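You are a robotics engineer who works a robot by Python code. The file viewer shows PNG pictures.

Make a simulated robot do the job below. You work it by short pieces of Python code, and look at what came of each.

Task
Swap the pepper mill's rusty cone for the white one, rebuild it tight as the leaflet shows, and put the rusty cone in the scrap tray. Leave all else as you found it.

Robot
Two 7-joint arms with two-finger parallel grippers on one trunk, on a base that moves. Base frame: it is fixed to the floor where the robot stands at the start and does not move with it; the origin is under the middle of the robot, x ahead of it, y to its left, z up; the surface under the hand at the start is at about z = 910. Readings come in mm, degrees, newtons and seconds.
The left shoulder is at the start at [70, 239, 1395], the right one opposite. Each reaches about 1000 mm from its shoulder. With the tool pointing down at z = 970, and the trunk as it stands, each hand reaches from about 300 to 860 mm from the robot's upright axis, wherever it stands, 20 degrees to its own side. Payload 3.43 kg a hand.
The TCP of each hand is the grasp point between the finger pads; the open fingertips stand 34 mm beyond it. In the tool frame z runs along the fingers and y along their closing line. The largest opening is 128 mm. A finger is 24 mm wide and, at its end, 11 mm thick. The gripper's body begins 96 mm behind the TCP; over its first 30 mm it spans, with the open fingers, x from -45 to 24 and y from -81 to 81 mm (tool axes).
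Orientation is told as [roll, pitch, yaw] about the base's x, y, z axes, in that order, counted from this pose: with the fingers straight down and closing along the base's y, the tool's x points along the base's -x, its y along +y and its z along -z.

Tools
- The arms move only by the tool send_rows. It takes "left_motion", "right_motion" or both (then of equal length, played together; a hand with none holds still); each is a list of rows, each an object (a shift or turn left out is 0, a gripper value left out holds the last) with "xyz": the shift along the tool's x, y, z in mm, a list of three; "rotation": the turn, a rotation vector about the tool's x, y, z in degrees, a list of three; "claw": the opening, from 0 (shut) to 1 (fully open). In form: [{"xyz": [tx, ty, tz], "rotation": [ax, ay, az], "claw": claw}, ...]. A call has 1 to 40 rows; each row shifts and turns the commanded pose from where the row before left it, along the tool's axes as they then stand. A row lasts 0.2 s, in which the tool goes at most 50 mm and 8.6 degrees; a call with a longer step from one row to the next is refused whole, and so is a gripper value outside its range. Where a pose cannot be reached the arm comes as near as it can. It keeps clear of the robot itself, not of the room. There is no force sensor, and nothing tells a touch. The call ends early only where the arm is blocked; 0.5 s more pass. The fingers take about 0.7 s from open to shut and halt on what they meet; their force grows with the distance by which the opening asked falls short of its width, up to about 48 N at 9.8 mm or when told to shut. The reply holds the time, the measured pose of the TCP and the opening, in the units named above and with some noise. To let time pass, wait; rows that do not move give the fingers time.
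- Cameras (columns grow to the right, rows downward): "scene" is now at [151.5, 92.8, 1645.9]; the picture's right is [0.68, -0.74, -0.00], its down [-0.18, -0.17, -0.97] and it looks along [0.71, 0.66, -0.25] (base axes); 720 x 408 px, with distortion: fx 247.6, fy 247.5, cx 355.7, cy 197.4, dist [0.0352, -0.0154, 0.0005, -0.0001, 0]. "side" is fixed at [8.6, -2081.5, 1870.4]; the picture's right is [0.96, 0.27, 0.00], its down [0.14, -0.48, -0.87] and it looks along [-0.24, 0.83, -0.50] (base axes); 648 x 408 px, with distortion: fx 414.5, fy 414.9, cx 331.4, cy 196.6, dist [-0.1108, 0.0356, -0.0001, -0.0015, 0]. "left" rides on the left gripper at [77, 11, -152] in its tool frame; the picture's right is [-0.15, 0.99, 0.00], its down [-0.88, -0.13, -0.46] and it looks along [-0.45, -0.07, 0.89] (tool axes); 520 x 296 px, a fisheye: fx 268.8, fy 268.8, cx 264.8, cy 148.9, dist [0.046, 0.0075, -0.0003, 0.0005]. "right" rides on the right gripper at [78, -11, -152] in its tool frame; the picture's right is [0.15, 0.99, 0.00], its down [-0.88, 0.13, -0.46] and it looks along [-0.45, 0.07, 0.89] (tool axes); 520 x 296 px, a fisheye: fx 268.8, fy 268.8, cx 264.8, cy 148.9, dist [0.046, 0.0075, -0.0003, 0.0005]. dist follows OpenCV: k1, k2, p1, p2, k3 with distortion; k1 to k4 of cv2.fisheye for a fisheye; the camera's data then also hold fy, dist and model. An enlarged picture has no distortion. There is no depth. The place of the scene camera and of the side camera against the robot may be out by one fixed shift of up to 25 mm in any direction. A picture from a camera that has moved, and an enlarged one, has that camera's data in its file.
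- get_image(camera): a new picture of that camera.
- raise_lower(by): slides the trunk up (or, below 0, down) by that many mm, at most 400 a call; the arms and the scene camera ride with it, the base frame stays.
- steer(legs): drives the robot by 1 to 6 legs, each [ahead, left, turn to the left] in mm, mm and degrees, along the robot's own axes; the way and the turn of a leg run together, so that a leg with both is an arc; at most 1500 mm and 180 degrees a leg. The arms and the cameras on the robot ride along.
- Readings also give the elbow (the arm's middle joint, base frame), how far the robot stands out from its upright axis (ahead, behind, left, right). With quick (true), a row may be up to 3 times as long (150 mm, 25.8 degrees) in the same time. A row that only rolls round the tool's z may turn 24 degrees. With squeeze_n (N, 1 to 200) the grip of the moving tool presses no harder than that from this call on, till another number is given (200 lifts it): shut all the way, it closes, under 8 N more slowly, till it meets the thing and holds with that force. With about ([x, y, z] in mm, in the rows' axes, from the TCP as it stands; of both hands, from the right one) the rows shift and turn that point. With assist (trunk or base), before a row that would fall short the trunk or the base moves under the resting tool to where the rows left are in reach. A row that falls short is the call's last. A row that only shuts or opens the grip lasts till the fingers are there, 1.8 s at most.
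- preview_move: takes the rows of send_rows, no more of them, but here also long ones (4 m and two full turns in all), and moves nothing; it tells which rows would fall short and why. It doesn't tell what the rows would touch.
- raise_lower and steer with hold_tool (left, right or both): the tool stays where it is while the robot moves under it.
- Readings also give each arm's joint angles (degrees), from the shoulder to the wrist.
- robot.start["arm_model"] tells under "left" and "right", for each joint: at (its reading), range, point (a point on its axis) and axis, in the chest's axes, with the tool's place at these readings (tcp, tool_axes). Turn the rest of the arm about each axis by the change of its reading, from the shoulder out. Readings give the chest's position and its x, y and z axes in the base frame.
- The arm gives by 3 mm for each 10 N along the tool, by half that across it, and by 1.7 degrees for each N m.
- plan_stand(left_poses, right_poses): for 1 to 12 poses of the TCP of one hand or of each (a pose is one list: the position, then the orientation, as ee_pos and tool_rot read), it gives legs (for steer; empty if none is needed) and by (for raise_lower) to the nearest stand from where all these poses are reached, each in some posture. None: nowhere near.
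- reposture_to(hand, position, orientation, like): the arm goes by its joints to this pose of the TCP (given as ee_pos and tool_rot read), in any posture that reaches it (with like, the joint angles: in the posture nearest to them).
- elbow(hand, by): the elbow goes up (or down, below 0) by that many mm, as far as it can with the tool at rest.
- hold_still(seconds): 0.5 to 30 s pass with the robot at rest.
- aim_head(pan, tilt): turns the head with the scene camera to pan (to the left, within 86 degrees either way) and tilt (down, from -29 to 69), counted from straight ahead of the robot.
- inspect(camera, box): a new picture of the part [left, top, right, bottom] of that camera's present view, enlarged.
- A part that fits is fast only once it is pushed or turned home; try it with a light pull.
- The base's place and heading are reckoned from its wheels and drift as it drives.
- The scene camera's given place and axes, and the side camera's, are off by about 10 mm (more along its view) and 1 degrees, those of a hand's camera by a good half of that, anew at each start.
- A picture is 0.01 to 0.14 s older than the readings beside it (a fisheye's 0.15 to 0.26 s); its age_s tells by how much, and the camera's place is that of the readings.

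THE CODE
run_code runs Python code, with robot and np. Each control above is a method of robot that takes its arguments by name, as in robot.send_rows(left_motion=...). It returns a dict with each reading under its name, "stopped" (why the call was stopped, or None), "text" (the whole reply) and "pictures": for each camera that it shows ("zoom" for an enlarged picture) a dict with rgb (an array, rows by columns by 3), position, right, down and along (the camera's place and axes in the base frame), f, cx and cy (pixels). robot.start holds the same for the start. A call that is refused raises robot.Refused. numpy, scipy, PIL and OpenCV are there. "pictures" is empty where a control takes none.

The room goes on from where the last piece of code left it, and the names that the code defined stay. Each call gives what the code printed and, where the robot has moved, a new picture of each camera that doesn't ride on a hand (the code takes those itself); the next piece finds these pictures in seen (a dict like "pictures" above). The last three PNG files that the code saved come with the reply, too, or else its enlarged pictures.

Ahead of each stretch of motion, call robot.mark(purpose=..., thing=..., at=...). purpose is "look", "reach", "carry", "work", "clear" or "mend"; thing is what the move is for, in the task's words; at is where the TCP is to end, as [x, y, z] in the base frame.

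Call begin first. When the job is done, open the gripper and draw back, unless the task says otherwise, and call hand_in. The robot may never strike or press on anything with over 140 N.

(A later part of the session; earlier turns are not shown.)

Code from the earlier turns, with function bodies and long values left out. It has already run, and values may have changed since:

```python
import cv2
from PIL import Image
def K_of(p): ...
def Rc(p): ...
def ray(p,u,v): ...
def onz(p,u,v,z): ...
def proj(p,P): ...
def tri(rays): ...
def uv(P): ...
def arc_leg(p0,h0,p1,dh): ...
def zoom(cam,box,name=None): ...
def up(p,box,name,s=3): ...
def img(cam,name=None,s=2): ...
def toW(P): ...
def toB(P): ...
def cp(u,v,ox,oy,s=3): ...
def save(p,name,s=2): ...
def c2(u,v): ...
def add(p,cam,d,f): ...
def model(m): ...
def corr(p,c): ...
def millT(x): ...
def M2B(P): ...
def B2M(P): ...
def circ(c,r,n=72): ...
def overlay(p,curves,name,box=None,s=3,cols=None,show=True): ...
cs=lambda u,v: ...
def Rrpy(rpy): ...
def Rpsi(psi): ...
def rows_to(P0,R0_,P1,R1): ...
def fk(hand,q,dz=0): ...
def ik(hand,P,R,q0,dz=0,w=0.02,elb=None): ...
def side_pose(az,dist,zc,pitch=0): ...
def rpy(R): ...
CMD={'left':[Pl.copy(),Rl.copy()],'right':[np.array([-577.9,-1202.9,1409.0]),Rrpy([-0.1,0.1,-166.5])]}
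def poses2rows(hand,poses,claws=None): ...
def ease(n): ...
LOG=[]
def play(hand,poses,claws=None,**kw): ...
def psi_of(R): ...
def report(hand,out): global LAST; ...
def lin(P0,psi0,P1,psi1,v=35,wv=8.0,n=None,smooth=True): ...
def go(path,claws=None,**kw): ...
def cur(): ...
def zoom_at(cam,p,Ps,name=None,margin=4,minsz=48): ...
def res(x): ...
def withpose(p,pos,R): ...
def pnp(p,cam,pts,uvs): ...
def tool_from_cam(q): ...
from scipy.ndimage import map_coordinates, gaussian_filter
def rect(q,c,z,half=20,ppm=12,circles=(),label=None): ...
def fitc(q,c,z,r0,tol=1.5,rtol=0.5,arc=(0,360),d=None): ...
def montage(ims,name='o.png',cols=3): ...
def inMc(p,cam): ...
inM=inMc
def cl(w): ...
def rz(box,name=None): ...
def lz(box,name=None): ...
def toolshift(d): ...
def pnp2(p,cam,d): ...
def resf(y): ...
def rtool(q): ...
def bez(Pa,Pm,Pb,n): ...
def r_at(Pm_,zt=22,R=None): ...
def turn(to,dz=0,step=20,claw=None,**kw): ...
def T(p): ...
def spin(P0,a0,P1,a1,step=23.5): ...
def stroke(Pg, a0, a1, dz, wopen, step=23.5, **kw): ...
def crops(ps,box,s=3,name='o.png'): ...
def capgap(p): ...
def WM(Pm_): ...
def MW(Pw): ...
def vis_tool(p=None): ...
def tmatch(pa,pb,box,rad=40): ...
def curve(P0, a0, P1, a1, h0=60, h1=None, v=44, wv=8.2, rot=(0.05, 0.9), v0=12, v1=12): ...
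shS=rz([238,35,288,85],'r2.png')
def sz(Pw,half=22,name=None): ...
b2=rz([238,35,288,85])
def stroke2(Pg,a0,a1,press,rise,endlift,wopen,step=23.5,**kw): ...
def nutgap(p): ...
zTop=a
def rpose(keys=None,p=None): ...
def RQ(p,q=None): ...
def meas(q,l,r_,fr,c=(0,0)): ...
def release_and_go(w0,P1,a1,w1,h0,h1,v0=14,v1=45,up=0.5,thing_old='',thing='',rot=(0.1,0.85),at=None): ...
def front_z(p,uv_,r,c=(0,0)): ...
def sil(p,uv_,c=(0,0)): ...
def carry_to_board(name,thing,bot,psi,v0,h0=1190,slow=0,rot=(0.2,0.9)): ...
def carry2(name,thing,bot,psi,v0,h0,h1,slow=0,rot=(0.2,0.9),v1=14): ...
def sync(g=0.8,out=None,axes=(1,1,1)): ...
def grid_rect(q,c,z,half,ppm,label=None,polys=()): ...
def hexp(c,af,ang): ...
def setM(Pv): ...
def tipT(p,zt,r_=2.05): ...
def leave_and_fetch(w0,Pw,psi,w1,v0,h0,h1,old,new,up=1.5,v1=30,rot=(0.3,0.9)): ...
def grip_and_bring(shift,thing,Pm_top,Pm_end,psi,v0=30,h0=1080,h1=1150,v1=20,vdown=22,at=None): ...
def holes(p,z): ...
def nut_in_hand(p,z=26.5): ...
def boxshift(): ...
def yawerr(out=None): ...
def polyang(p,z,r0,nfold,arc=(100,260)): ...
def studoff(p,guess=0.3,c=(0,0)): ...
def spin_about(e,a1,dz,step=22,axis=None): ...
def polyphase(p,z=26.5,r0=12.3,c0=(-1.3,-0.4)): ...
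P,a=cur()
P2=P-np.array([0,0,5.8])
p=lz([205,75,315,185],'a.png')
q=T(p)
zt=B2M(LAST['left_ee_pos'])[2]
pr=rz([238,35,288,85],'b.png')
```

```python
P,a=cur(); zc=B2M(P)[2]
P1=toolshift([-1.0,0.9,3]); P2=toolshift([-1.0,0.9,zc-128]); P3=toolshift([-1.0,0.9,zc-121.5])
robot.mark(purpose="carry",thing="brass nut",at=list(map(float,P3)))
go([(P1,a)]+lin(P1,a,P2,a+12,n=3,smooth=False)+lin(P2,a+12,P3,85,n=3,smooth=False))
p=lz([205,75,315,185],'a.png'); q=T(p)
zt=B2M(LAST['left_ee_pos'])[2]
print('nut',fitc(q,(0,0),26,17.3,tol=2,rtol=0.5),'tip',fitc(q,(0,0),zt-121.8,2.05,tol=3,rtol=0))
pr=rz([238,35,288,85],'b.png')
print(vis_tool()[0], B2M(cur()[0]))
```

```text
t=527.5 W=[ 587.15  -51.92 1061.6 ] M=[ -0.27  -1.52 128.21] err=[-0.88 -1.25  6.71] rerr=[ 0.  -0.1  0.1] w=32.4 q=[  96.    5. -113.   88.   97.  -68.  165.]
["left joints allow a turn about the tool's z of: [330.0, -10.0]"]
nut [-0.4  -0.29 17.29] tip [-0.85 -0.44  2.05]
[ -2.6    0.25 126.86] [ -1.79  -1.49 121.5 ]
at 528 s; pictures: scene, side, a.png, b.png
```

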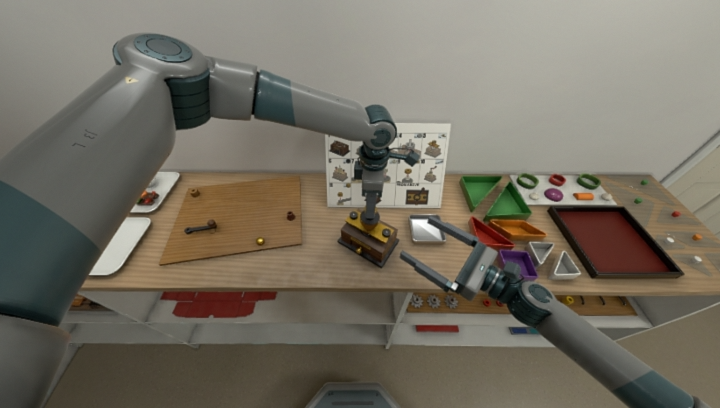

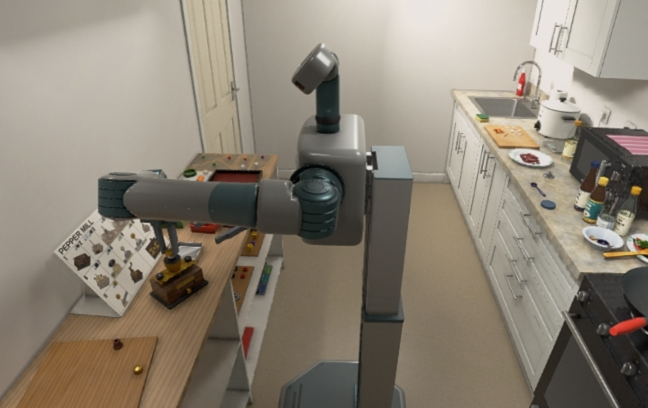

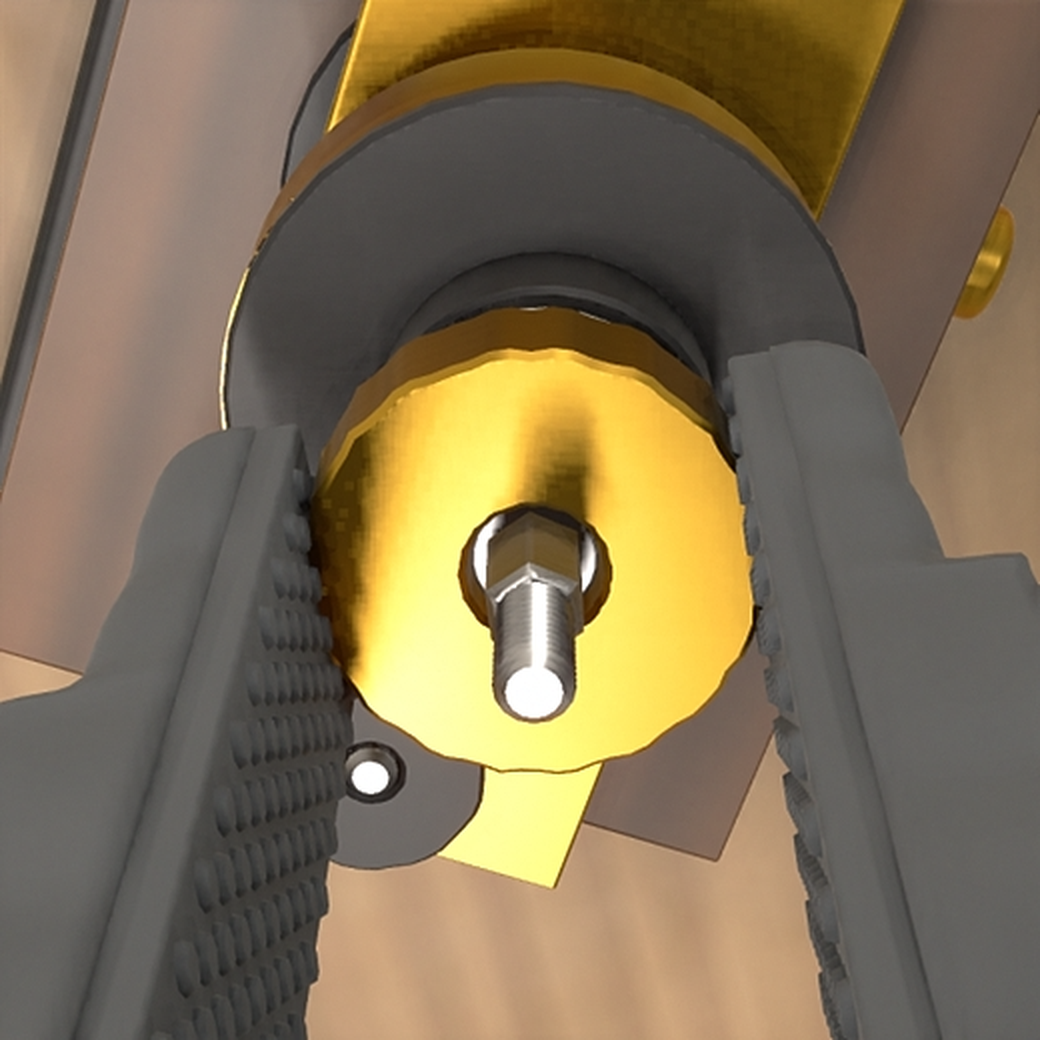

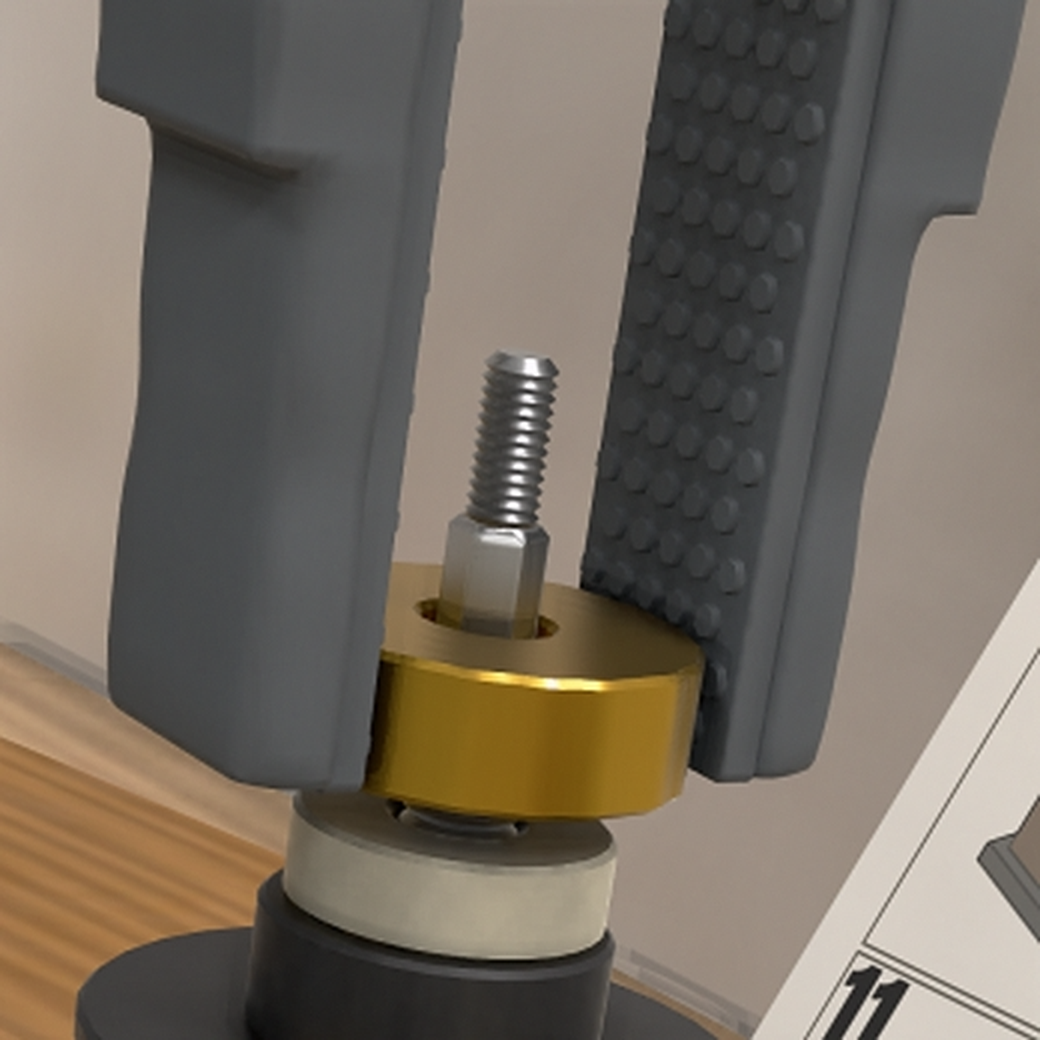

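```python
qq=inM(pr,'right')
print('bush',meas(qq,(290,820),(618,848),[(450,866),(445,950)]))
print('nut top/bot',[round(front_z(qq,c2(*f),17.5),1) for f in [(470,676),(460,806)]])
print('tip',[round(front_z(qq,c2(*f),2),1) for f in [(521,352)]])
print(nutgap(pr),nutgap(shS),nutgap(b2))
cands=[(k,v['rgb'].shape,round(v['f'])) for k,v in globals().items() if isinstance(v,dict) and 'rgb' in v and 'f' in v and abs(v['f']-pr['f'])<5]
print(cands)
crops([shS,b2,pr],(100,160,400,520),2,'b.png')
for i,(h,c,o) in enumerate(LOG):
    m=B2M(c[0])
    if h=='left' and np.hypot(*m[:2])<6 and 115<m[2]<132 and i<80: print(i,np.round(m,1),o[h+'_gripper_width'],o[h+'_joint angles'][-1], np.round(B2M(o[h+'_ee_pos']),1))
```

```text
bush (array([13.4 , -0.55]), [84.6, 77.8])
nut top/bot [100.3, 90.5]
tip [121.3]
[ -1.26   0.82 408.     3.44] [-10.65   0.74 434.    -1.69] [ -0.01   1.   431.     0.29]
[('zCone', (520, 520, 3), 1940), ('fC', (520, 520, 3), 1940), ('fD', (520, 520, 3), 1940), ('pr', (520, 520, 3), 1940), ('qCn', (520, 520, 3), 1940), ('zh', (520, 520, 3), 1940), ('qh', (520, 520, 3), 1940), ('shS', (520, 520, 3), 1940), ('b2', (520, 520, 3), 1940), ('z2', (520, 520, 3), 1940), ('zRusty', (520, 520, 3), 1940), ('zs', (520, 520, 3), 1940), ('gs', (520, 520, 3), 1940), ('a0', (520, 520, 3), 1940), ('qq', (520, 520, 3), 1940)]
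18 [  0.3   1.2 120.8] 46.6 14.9 [ -0.3  -0.2 122.1]
19 [  0.3   1.2 120.8] 32.6 14.8 [  0.1   1.4 122.7]
20 [  0.3   1.2 121. ] 32.6 72.9 [  0.2   1.6 123. ]
27 [  0.2   0.8 120.5] 46.3 -162.7 [  1.    1.5 121.3]
28 [ -1.9  -0.2 120.5] 32.5 -162.9 [ -0.5  -0.4 121.9]
29 [ -0.3   0.3 120.5] 32.5 -74.2 [ -0.7   0.3 121.1]
30 [ -0.3   0.3 119. ] 32.5 137.4 [ -1.2   0.5 123. ]
31 [ -0.3   0.3 124.2] 34.0 154.7 [ -0.3   0.5 123.9]
32 [ -0.3   0.3 125.6] 32.5 155.2 [  0.9   0.2 126.9]
33 [ -0.3   0.3 126.5] 32.8 155.2 [ -0.5   0.1 127.4]
34 [ -0.3   0.3 130.5] 32.8 155.1 [ -2.    0.7 131.5]
38 [ -0.3   0.  128.6] 25.5 128.7 [ -1.7   0.2 131.1]
42 [ -0.7  -0.8 123.4] 28.8 128.5 [ -0.6  -0.3 126.4]
64 [ -0.9  -0.3 118.5] 57.2 134.0 [ -3.   -1.  118.7]
at 528 s; pictures: b.png
```

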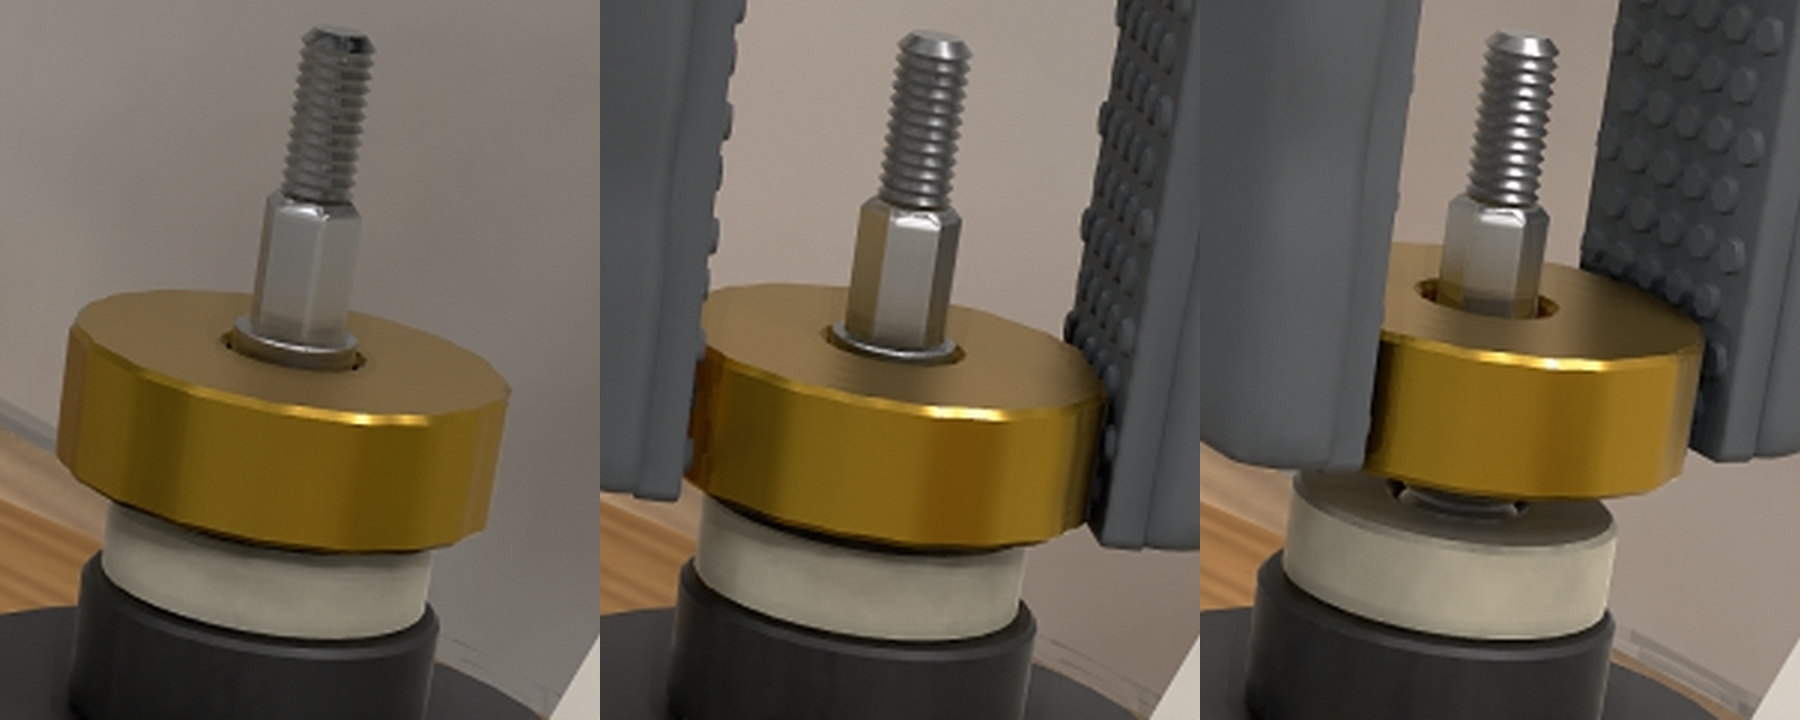

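```python
def tipoff(p,zn=26.,zt=5.):
    q=T(p); n=fitc(q,(0,-.3),zn,17.3,tol=2.5,rtol=0); 
    best=None
    t=fitc(q,(n[0],n[1]),zt,2.05,tol=2.5,rtol=0)
    return np.round(n,2),np.round(t,2),round((t[0]-n[0])/0.49,2)
print(tipoff(p))
P,a=cur(); robot.mark(purpose="work",thing="brass nut",at=list(map(float,M2B([0,0,126]))))
P0=P+np.array([0,0,2.6]); CMDsave=CMD['left'][0].copy()
CMD['left'][0]=P0; path=spin_about((-0.4,0),-242,-0.2,step=22); CMD['left'][0]=CMDsave
go([(P0,a)]+path)
p=lz([205,75,315,185],'a.png'); print(tipoff(p), B2M(cur()[0]), vis_tool()[0])
pr=rz([238,35,288,85],'b.png')
```

```text
(array([-0.4 , -0.29, 17.3 ]), array([-0.16, -0.32,  2.05]), np.float64(0.5))
t=531.3 W=[ 588.71  -52.3  1057.8 ] M=[ -0.82  -0.02 124.41] err=[ 0.46 -1.67  0.51] rerr=[-0.1  0.2 -0.1] w=32.4 q=[  91.    7. -106.   88.   92.  -74. -161.]
["left joints allow a turn about the tool's z of: [10.0, -330.0]"]
(array([-0.43, -0.27, 17.3 ]), array([-0.73, -0.47,  2.05]), np.float64(-0.62)) [ -1.95  -1.33 123.9 ] [ -2.39   0.8  125.76]
at 531 s; pictures: scene, side, a.png, b.png
```

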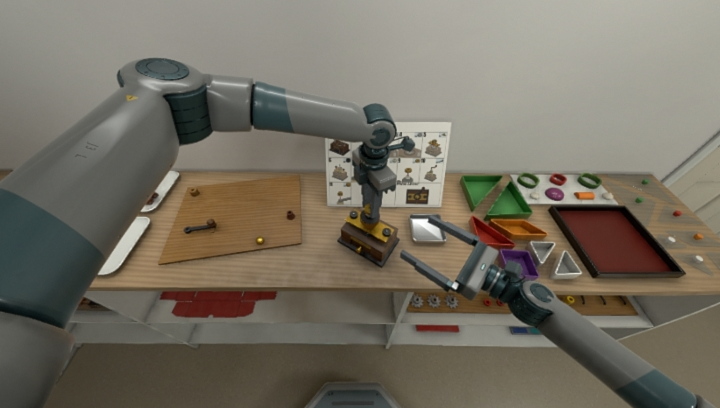

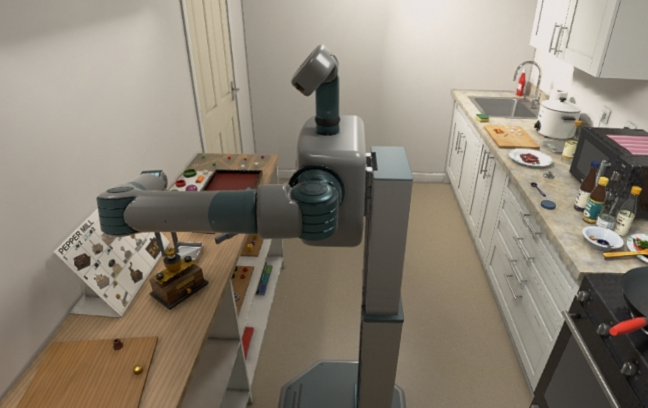

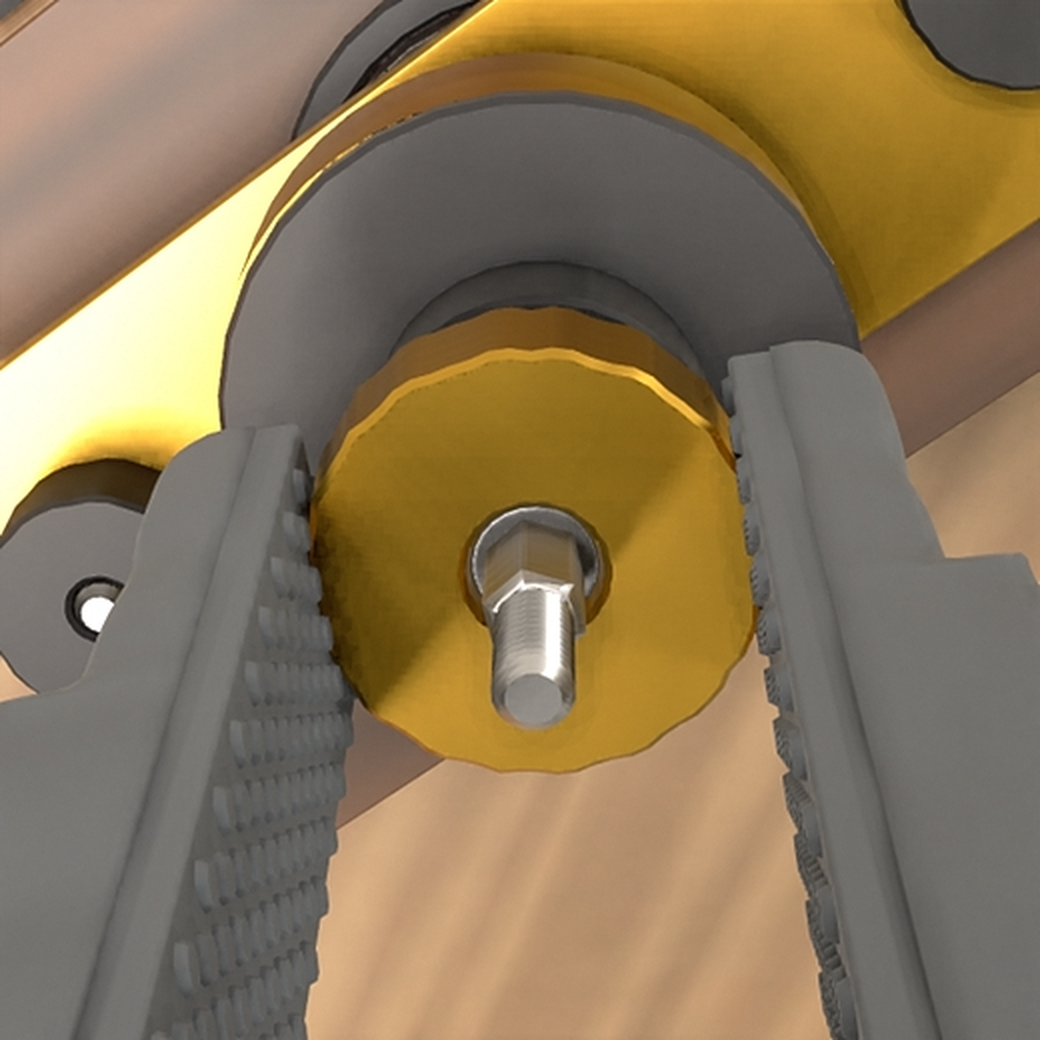

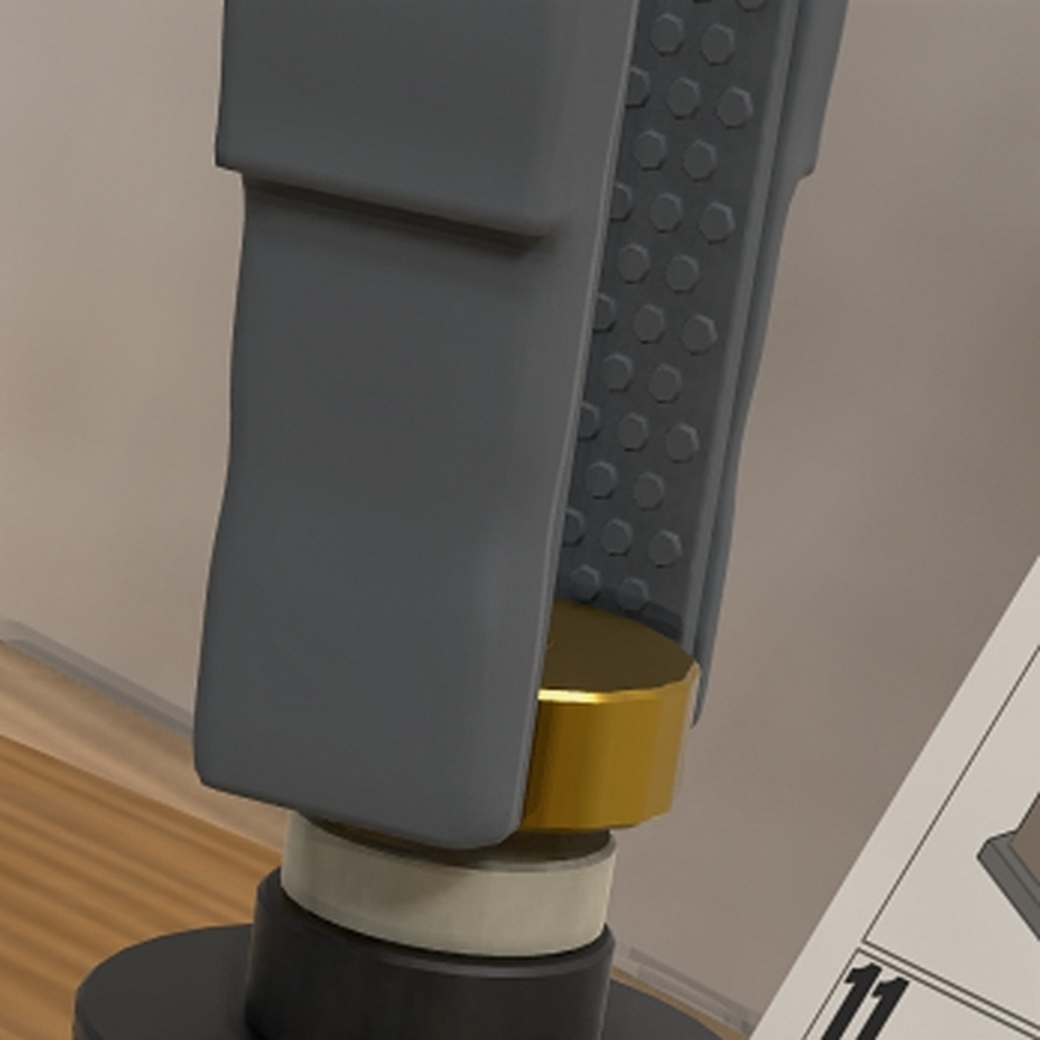

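```python
robot.mark(purpose="work",thing="brass nut",at=list(map(float,M2B([0,0,123]))))
r=stroke2(M2B([-1.9,-1.3,124.6]),85,-242,3.2,-0.4,None,42,step=23.4)
p=lz([205,75,315,185]); t1=tipoff(p,zt=4); print(t1, vis_tool()[0]); p1=p
pr1=rz([238,35,288,85])
```

```text
t=539.1 W=[ 588.92  -51.83 1057.9 ] M=[ -1.33  -0.1  124.51] err=[ 0.67 -1.15  3.51] rerr=[-0.2  0.2 -0.2] w=34.5 q=[  91.    7. -106.   88.   91.  -73. -162.]
["left joints allow a turn about the tool's z of: [10.0, -330.0]"]
(array([ 0.16, -0.27, 17.3 ]), array([-0.3 , -0.61,  2.05]), np.float64(-0.94)) [ -1.85   0.38 122.5 ]
at 539 s; pictures: scene, side, 547_zoom.png, 549_zoom.png
```

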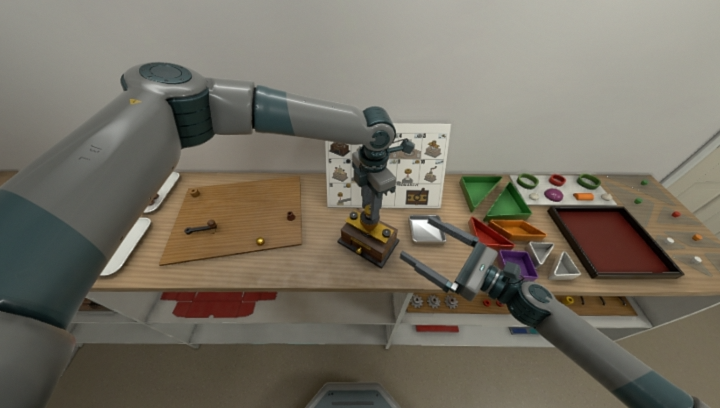

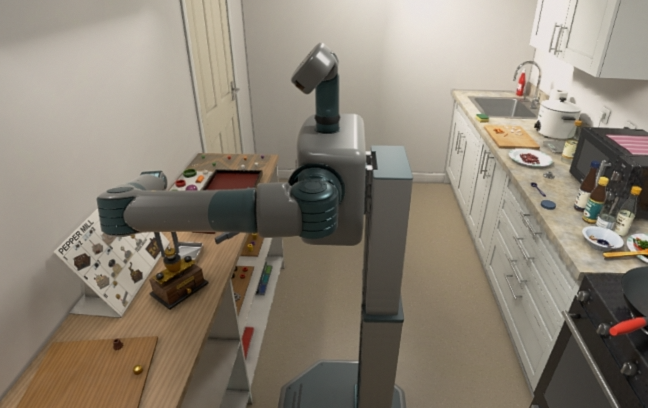

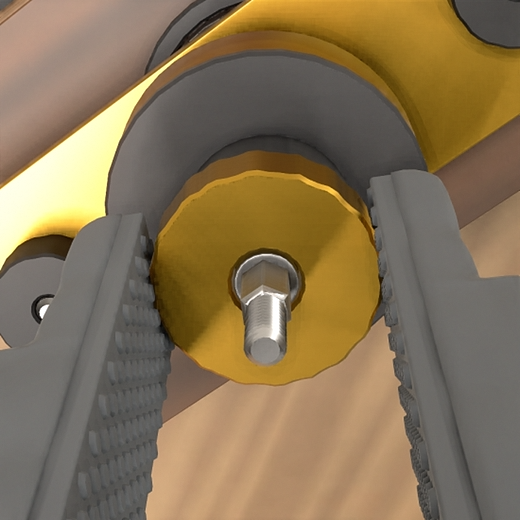

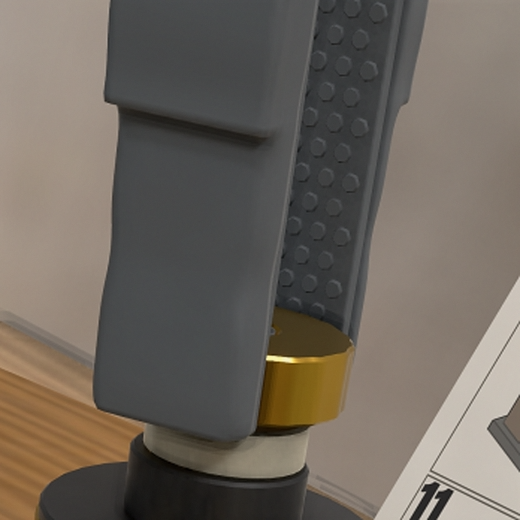

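```python
r=stroke2(M2B([-1.9,-1.3,123.3]),85,-242,3.5,-0.6,None,42,step=23.4)
p=lz([205,75,315,185]); t2=tipoff(p,zt=3); print(t2, vis_tool()[0]); p2=p
pr2=rz([238,35,288,85])
crops([p1,p2],(190,220,340,390),5,'a.png'); crops([shS,pr1,pr2],(130,300,380,500),2,'b.png')
```

```text
t=547.0 W=[ 588.59  -51.96 1057.8 ] M=[ -1.03  -0.31 124.41] err=[ 0.34 -1.27  5.21] rerr=[-0.3  0.  -0.1] w=35.1 q=[  91.    7. -106.   88.   92.  -74. -162.]
["left joints allow a turn about the tool's z of: [10.0, -330.0]"]
(array([ 0.36, -0.22, 17.3 ]), array([-0.21, -0.47,  2.05]), np.float64(-1.17)) [ -1.44  -0.29 122.7 ]
at 547 s; pictures: scene, side, a.png, b.png
```

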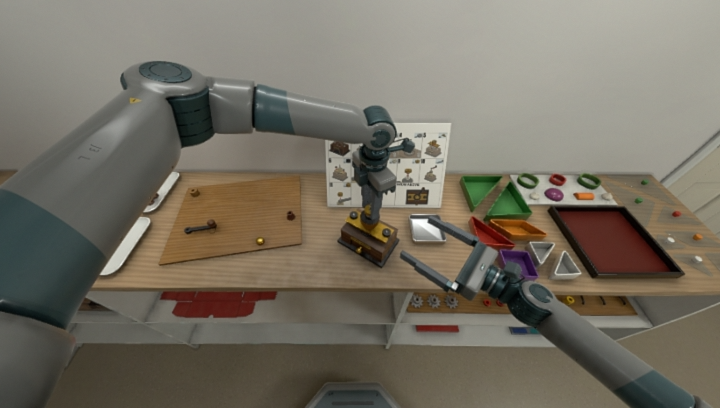

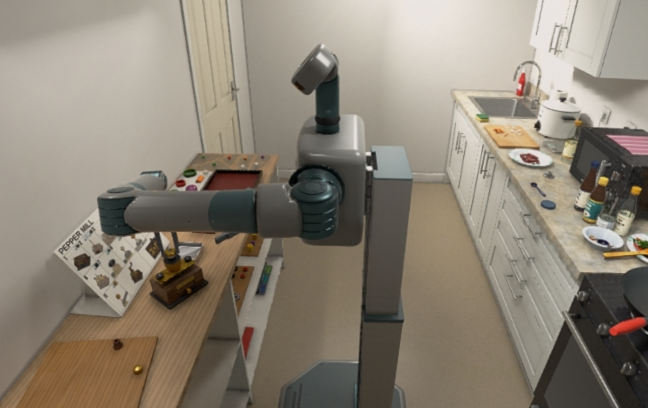

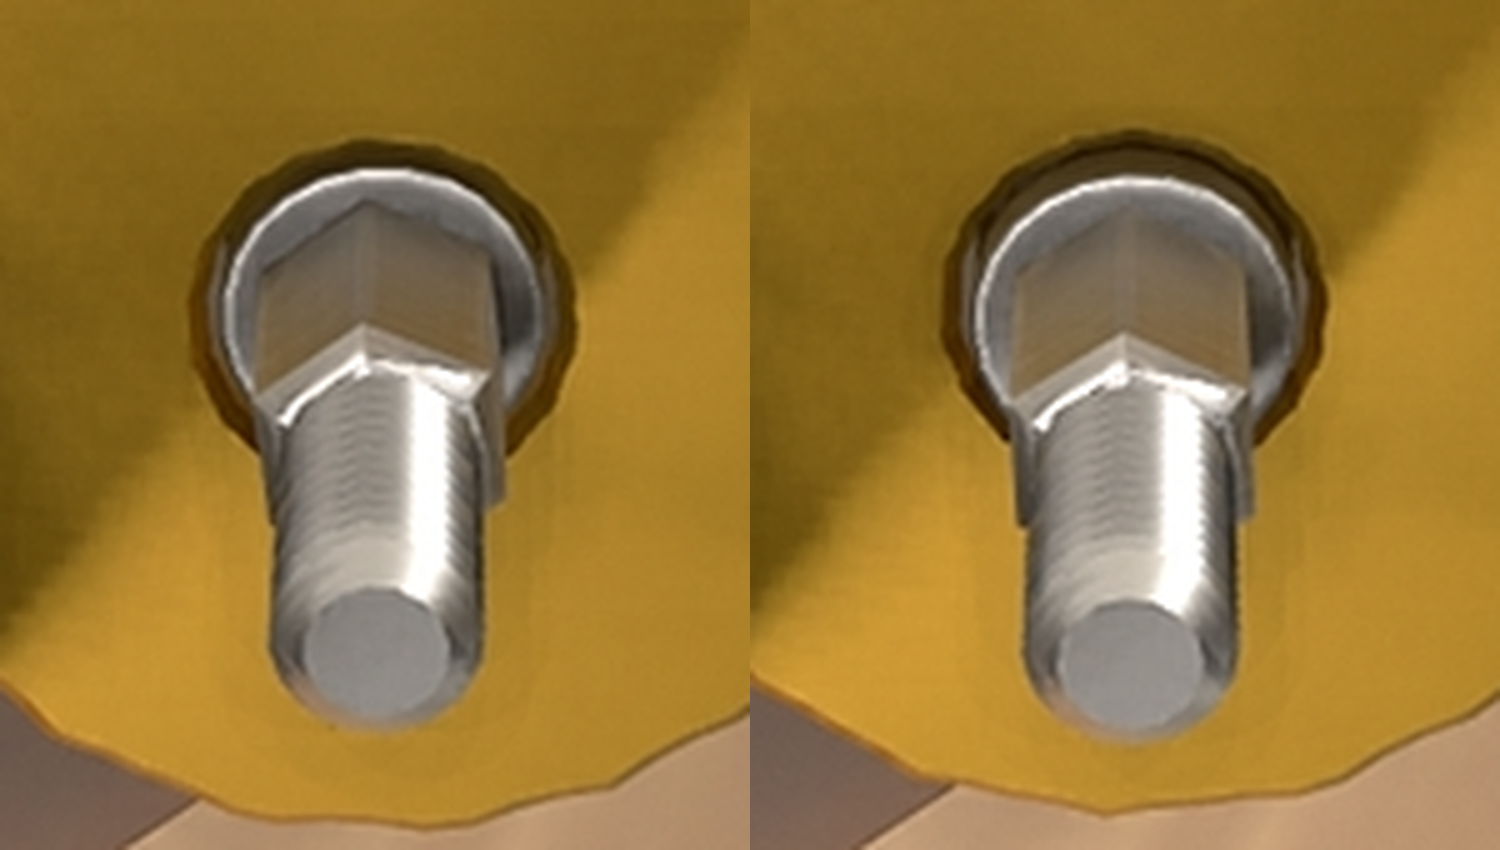

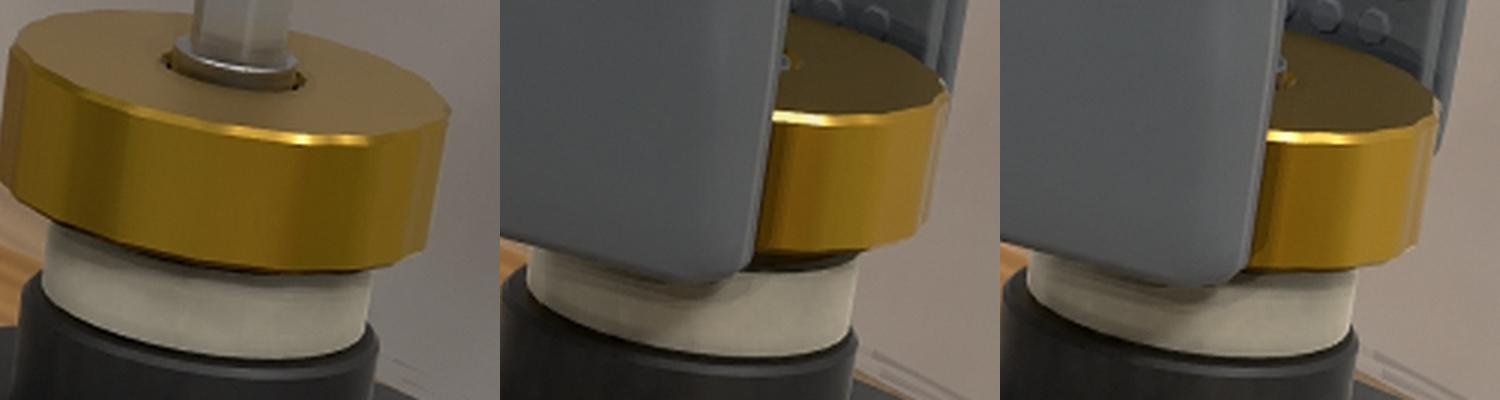

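```python
def hexview(p,zt,name=None):
    q=T(p); n=fitc(q,(0,-.3),zt-96.3,17.3,tol=2.5,rtol=0); t=fitc(q,n[:2],zt-121.8,2.05,tol=2.5,rtol=0)
    return q,n,t
def hexang(p,zt,c=None,show=None):
    # direction (tool frame) of a corner of the shaft's hexagon, from its upright edges and its foot
    q,n,t=hexview(p,zt); c=t[:2] if c is None else c
    im=gaussian_filter(q['rgb'].astype(float),(0.6,0.6,0)); 
    def smp(P):
        u=proj(q,P); return np.stack([map_coordinates(im[...,k],[u[:,1],u[:,0]],order=1) for k in range(3)],-1)
    az0=np.degrees(np.arctan2(q['position'][1]-c[1],q['position'][0]-c[0])); e=np.array([-np.sin(np.radians(az0)),np.cos(np.radians(az0)),0])
    best=[]
    for ang in np.arange(0,60,0.5):
      for dy in np.arange(-.3,.31,.1):
        for R_ in (3.85,3.95,4.05):
          s=0; A=(ang+60*np.arange(6)-az0+180)%360-180; l=R_*np.sin(np.radians(A)); vis=(abs(A)<62)|(l==l.max())|(l==l.min())
          for a_ in A[vis]+az0:
            zz=zt-np.linspace(101,107.5,12); P=np.c_[np.full(12,c[0]+R_*np.cos(np.radians(a_))),np.full(12,c[1]+dy+R_*np.sin(np.radians(a_))),zz]
            s+=np.sqrt(np.linalg.norm(smp(P+e*.18)-smp(P-e*.18),axis=1)).mean()
          best.append((s/vis.sum(),ang,dy,R_))
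    best.sort(reverse=True); return best[0],q,c
def hexdraw(q,c,zt,ang,R_=4.0,s=5,box=(190,220,340,390)):
    im=np.array(Image.fromarray(q['rgb']).crop(box).resize(((box[2]-box[0])*s,(box[3]-box[1])*s),Image.LANCZOS))
    for z in (zt-99,zt-108.8):
        P=np.c_[hexp(c,R_*np.sqrt(3),ang),np.full(6,z)]; u=(proj(q,P)+.5-np.array(box[:2]))*s-.5
        for v in u: cv2.circle(im,tuple(int(x) for x in v),3,(255,0,0),-1)
    return im
robot.mark(purpose="work",thing="brass nut",at=list(map(float,M2B([0,0,122]))))
r=stroke2(M2B([-1.9,-1.3,121.5]),-20,-130,6.5,0,None,42,step=22)
p3=lz([205,75,315,185]); print(tipoff(p3,zt=3),yawerr()); zv=vis_tool()[0]; print(zv)
pr3=rz([238,35,288,85])
ims=[]
for pp in (p1,p2,p3):
    b,q,c=hexang(pp,123.0); print(b); ims.append(hexdraw(q,c+[0,b[2]],123.,b[1],b[3],4))
montage(ims,'a.png',3); crops([shS,pr3],(100,160,400,520),2,'b.png')
```

```text
t=552.3 W=[ 588.64  -52.59 1055.5 ] M=[ -0.54   0.08 122.11] err=[ 0.39 -1.9   7.11] rerr=[-0.2 -0.1 -0.4] w=34.9 q=[  92.    7. -108.   88.   92.  -72.  -49.]
["left joints allow a turn about the tool's z of: [120.0, -220.0]"]
(array([-1.36, -0.39, 17.3 ]), array([-2.28, -0.38,  2.05]), np.float64(-1.88)) -0.40017402522893847
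[ -1.23   0.29 122.66]
(np.float64(5.634329100153075), np.float64(10.0), np.float64(5.551115123125783e-17), 4.05)
(np.float64(6.203018327518546), np.float64(10.0), np.float64(5.551115123125783e-17), 4.05)
(np.float64(5.576063125564743), np.float64(53.0), np.float64(-0.09999999999999998), 3.85)
at 552 s; pictures: scene, side, a.png, b.png
```

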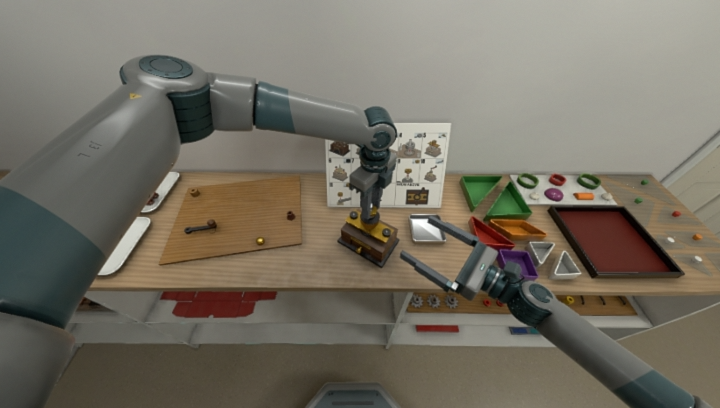

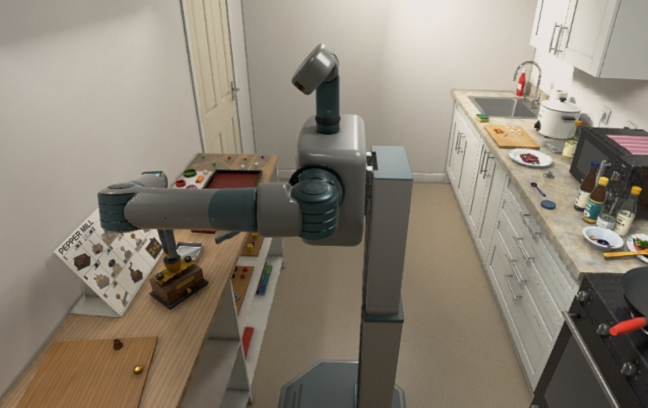

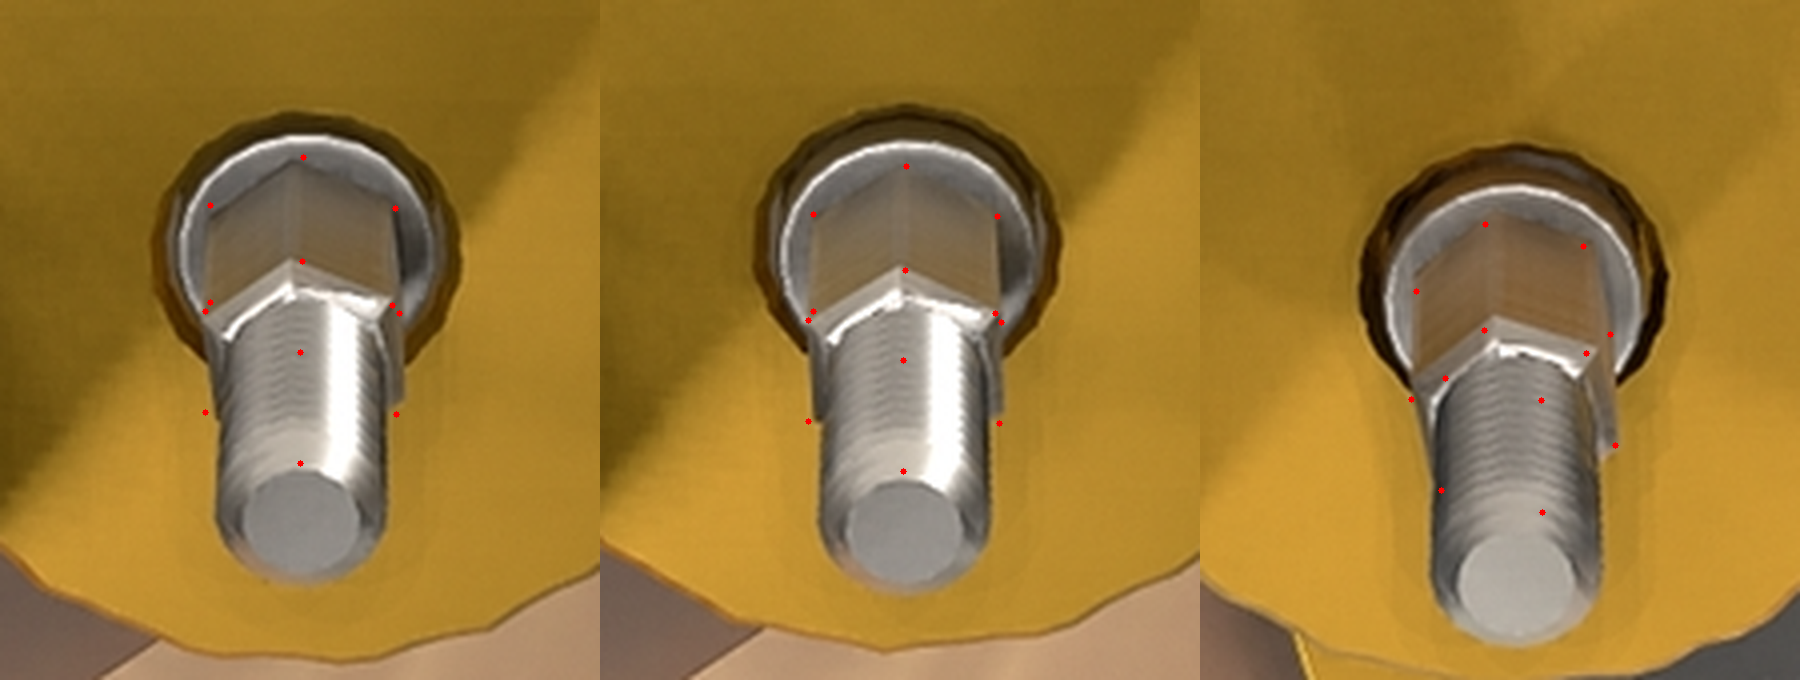

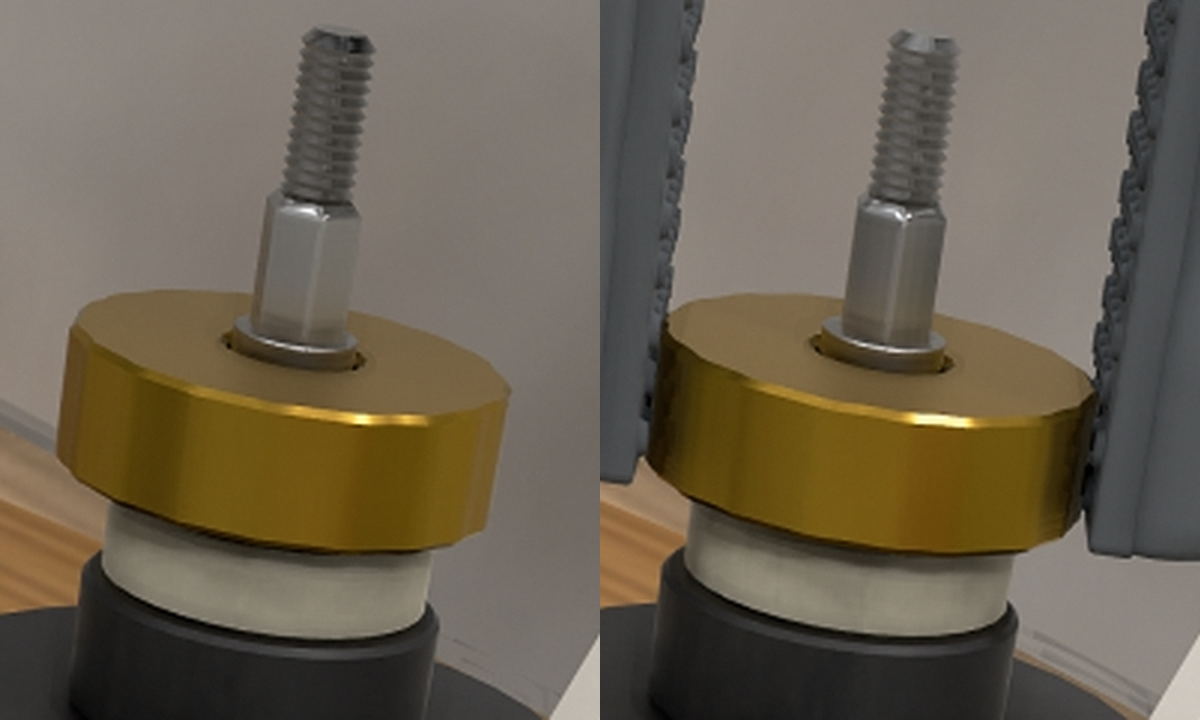

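```python
ims=[]; rs=[pr3]
for k in range(2):
    go(spin_about((-1.3,0),cur()[1]-20,-0.05,step=20))
    pp=lz([205,75,315,185]); b,q,c=hexang(pp,122.6); print(cur()[1],'lag',round(yawerr(),2),b,tipoff(pp,zt=3)[2],'W az',(cur()[1]+180-b[1])%60); ims.append(hexdraw(q,c+[0,b[2]],122.6,b[1],b[3],4))
    rs.append(rz([238,35,288,85]))
    if yawerr()<-0.7: break
montage(ims,'a.png',3); crops([shS]+rs,(195,165,305,375),4,'b.png')
```

```text
t=553.1 W=[ 588.67  -52.9  1055.5 ] M=[ -0.3    0.28 122.11] err=[ 0.13 -1.87  7.16] rerr=[-0.3  0.1 -0.6] w=34.9 q=[  91.    7. -107.   88.   92.  -72.  -69.]
["left joints allow a turn about the tool's z of: [100.0, -240.0]"]
-150.0 lag -0.6 (np.float64(6.200835180094301), np.float64(59.0), np.float64(-0.09999999999999998), 4.05) -2.02 W az 31.0
t=553.9 W=[ 589.47  -52.99 1056.8 ] M=[ -0.67   1.   123.41] err=[ 0.77 -1.54  8.51] rerr=[ 0.   0.  -0.4] w=34.9 q=[  92.    7. -108.   87.   92.  -73.  -89.]
["left joints allow a turn about the tool's z of: [80.0, -260.0]"]
-170.0 lag -0.4 (np.float64(7.13358695687726), np.float64(56.0), np.float64(-0.09999999999999998), 4.05) -2.17 W az 14.0
at 554 s; pictures: scene, side, a.png, b.png
```

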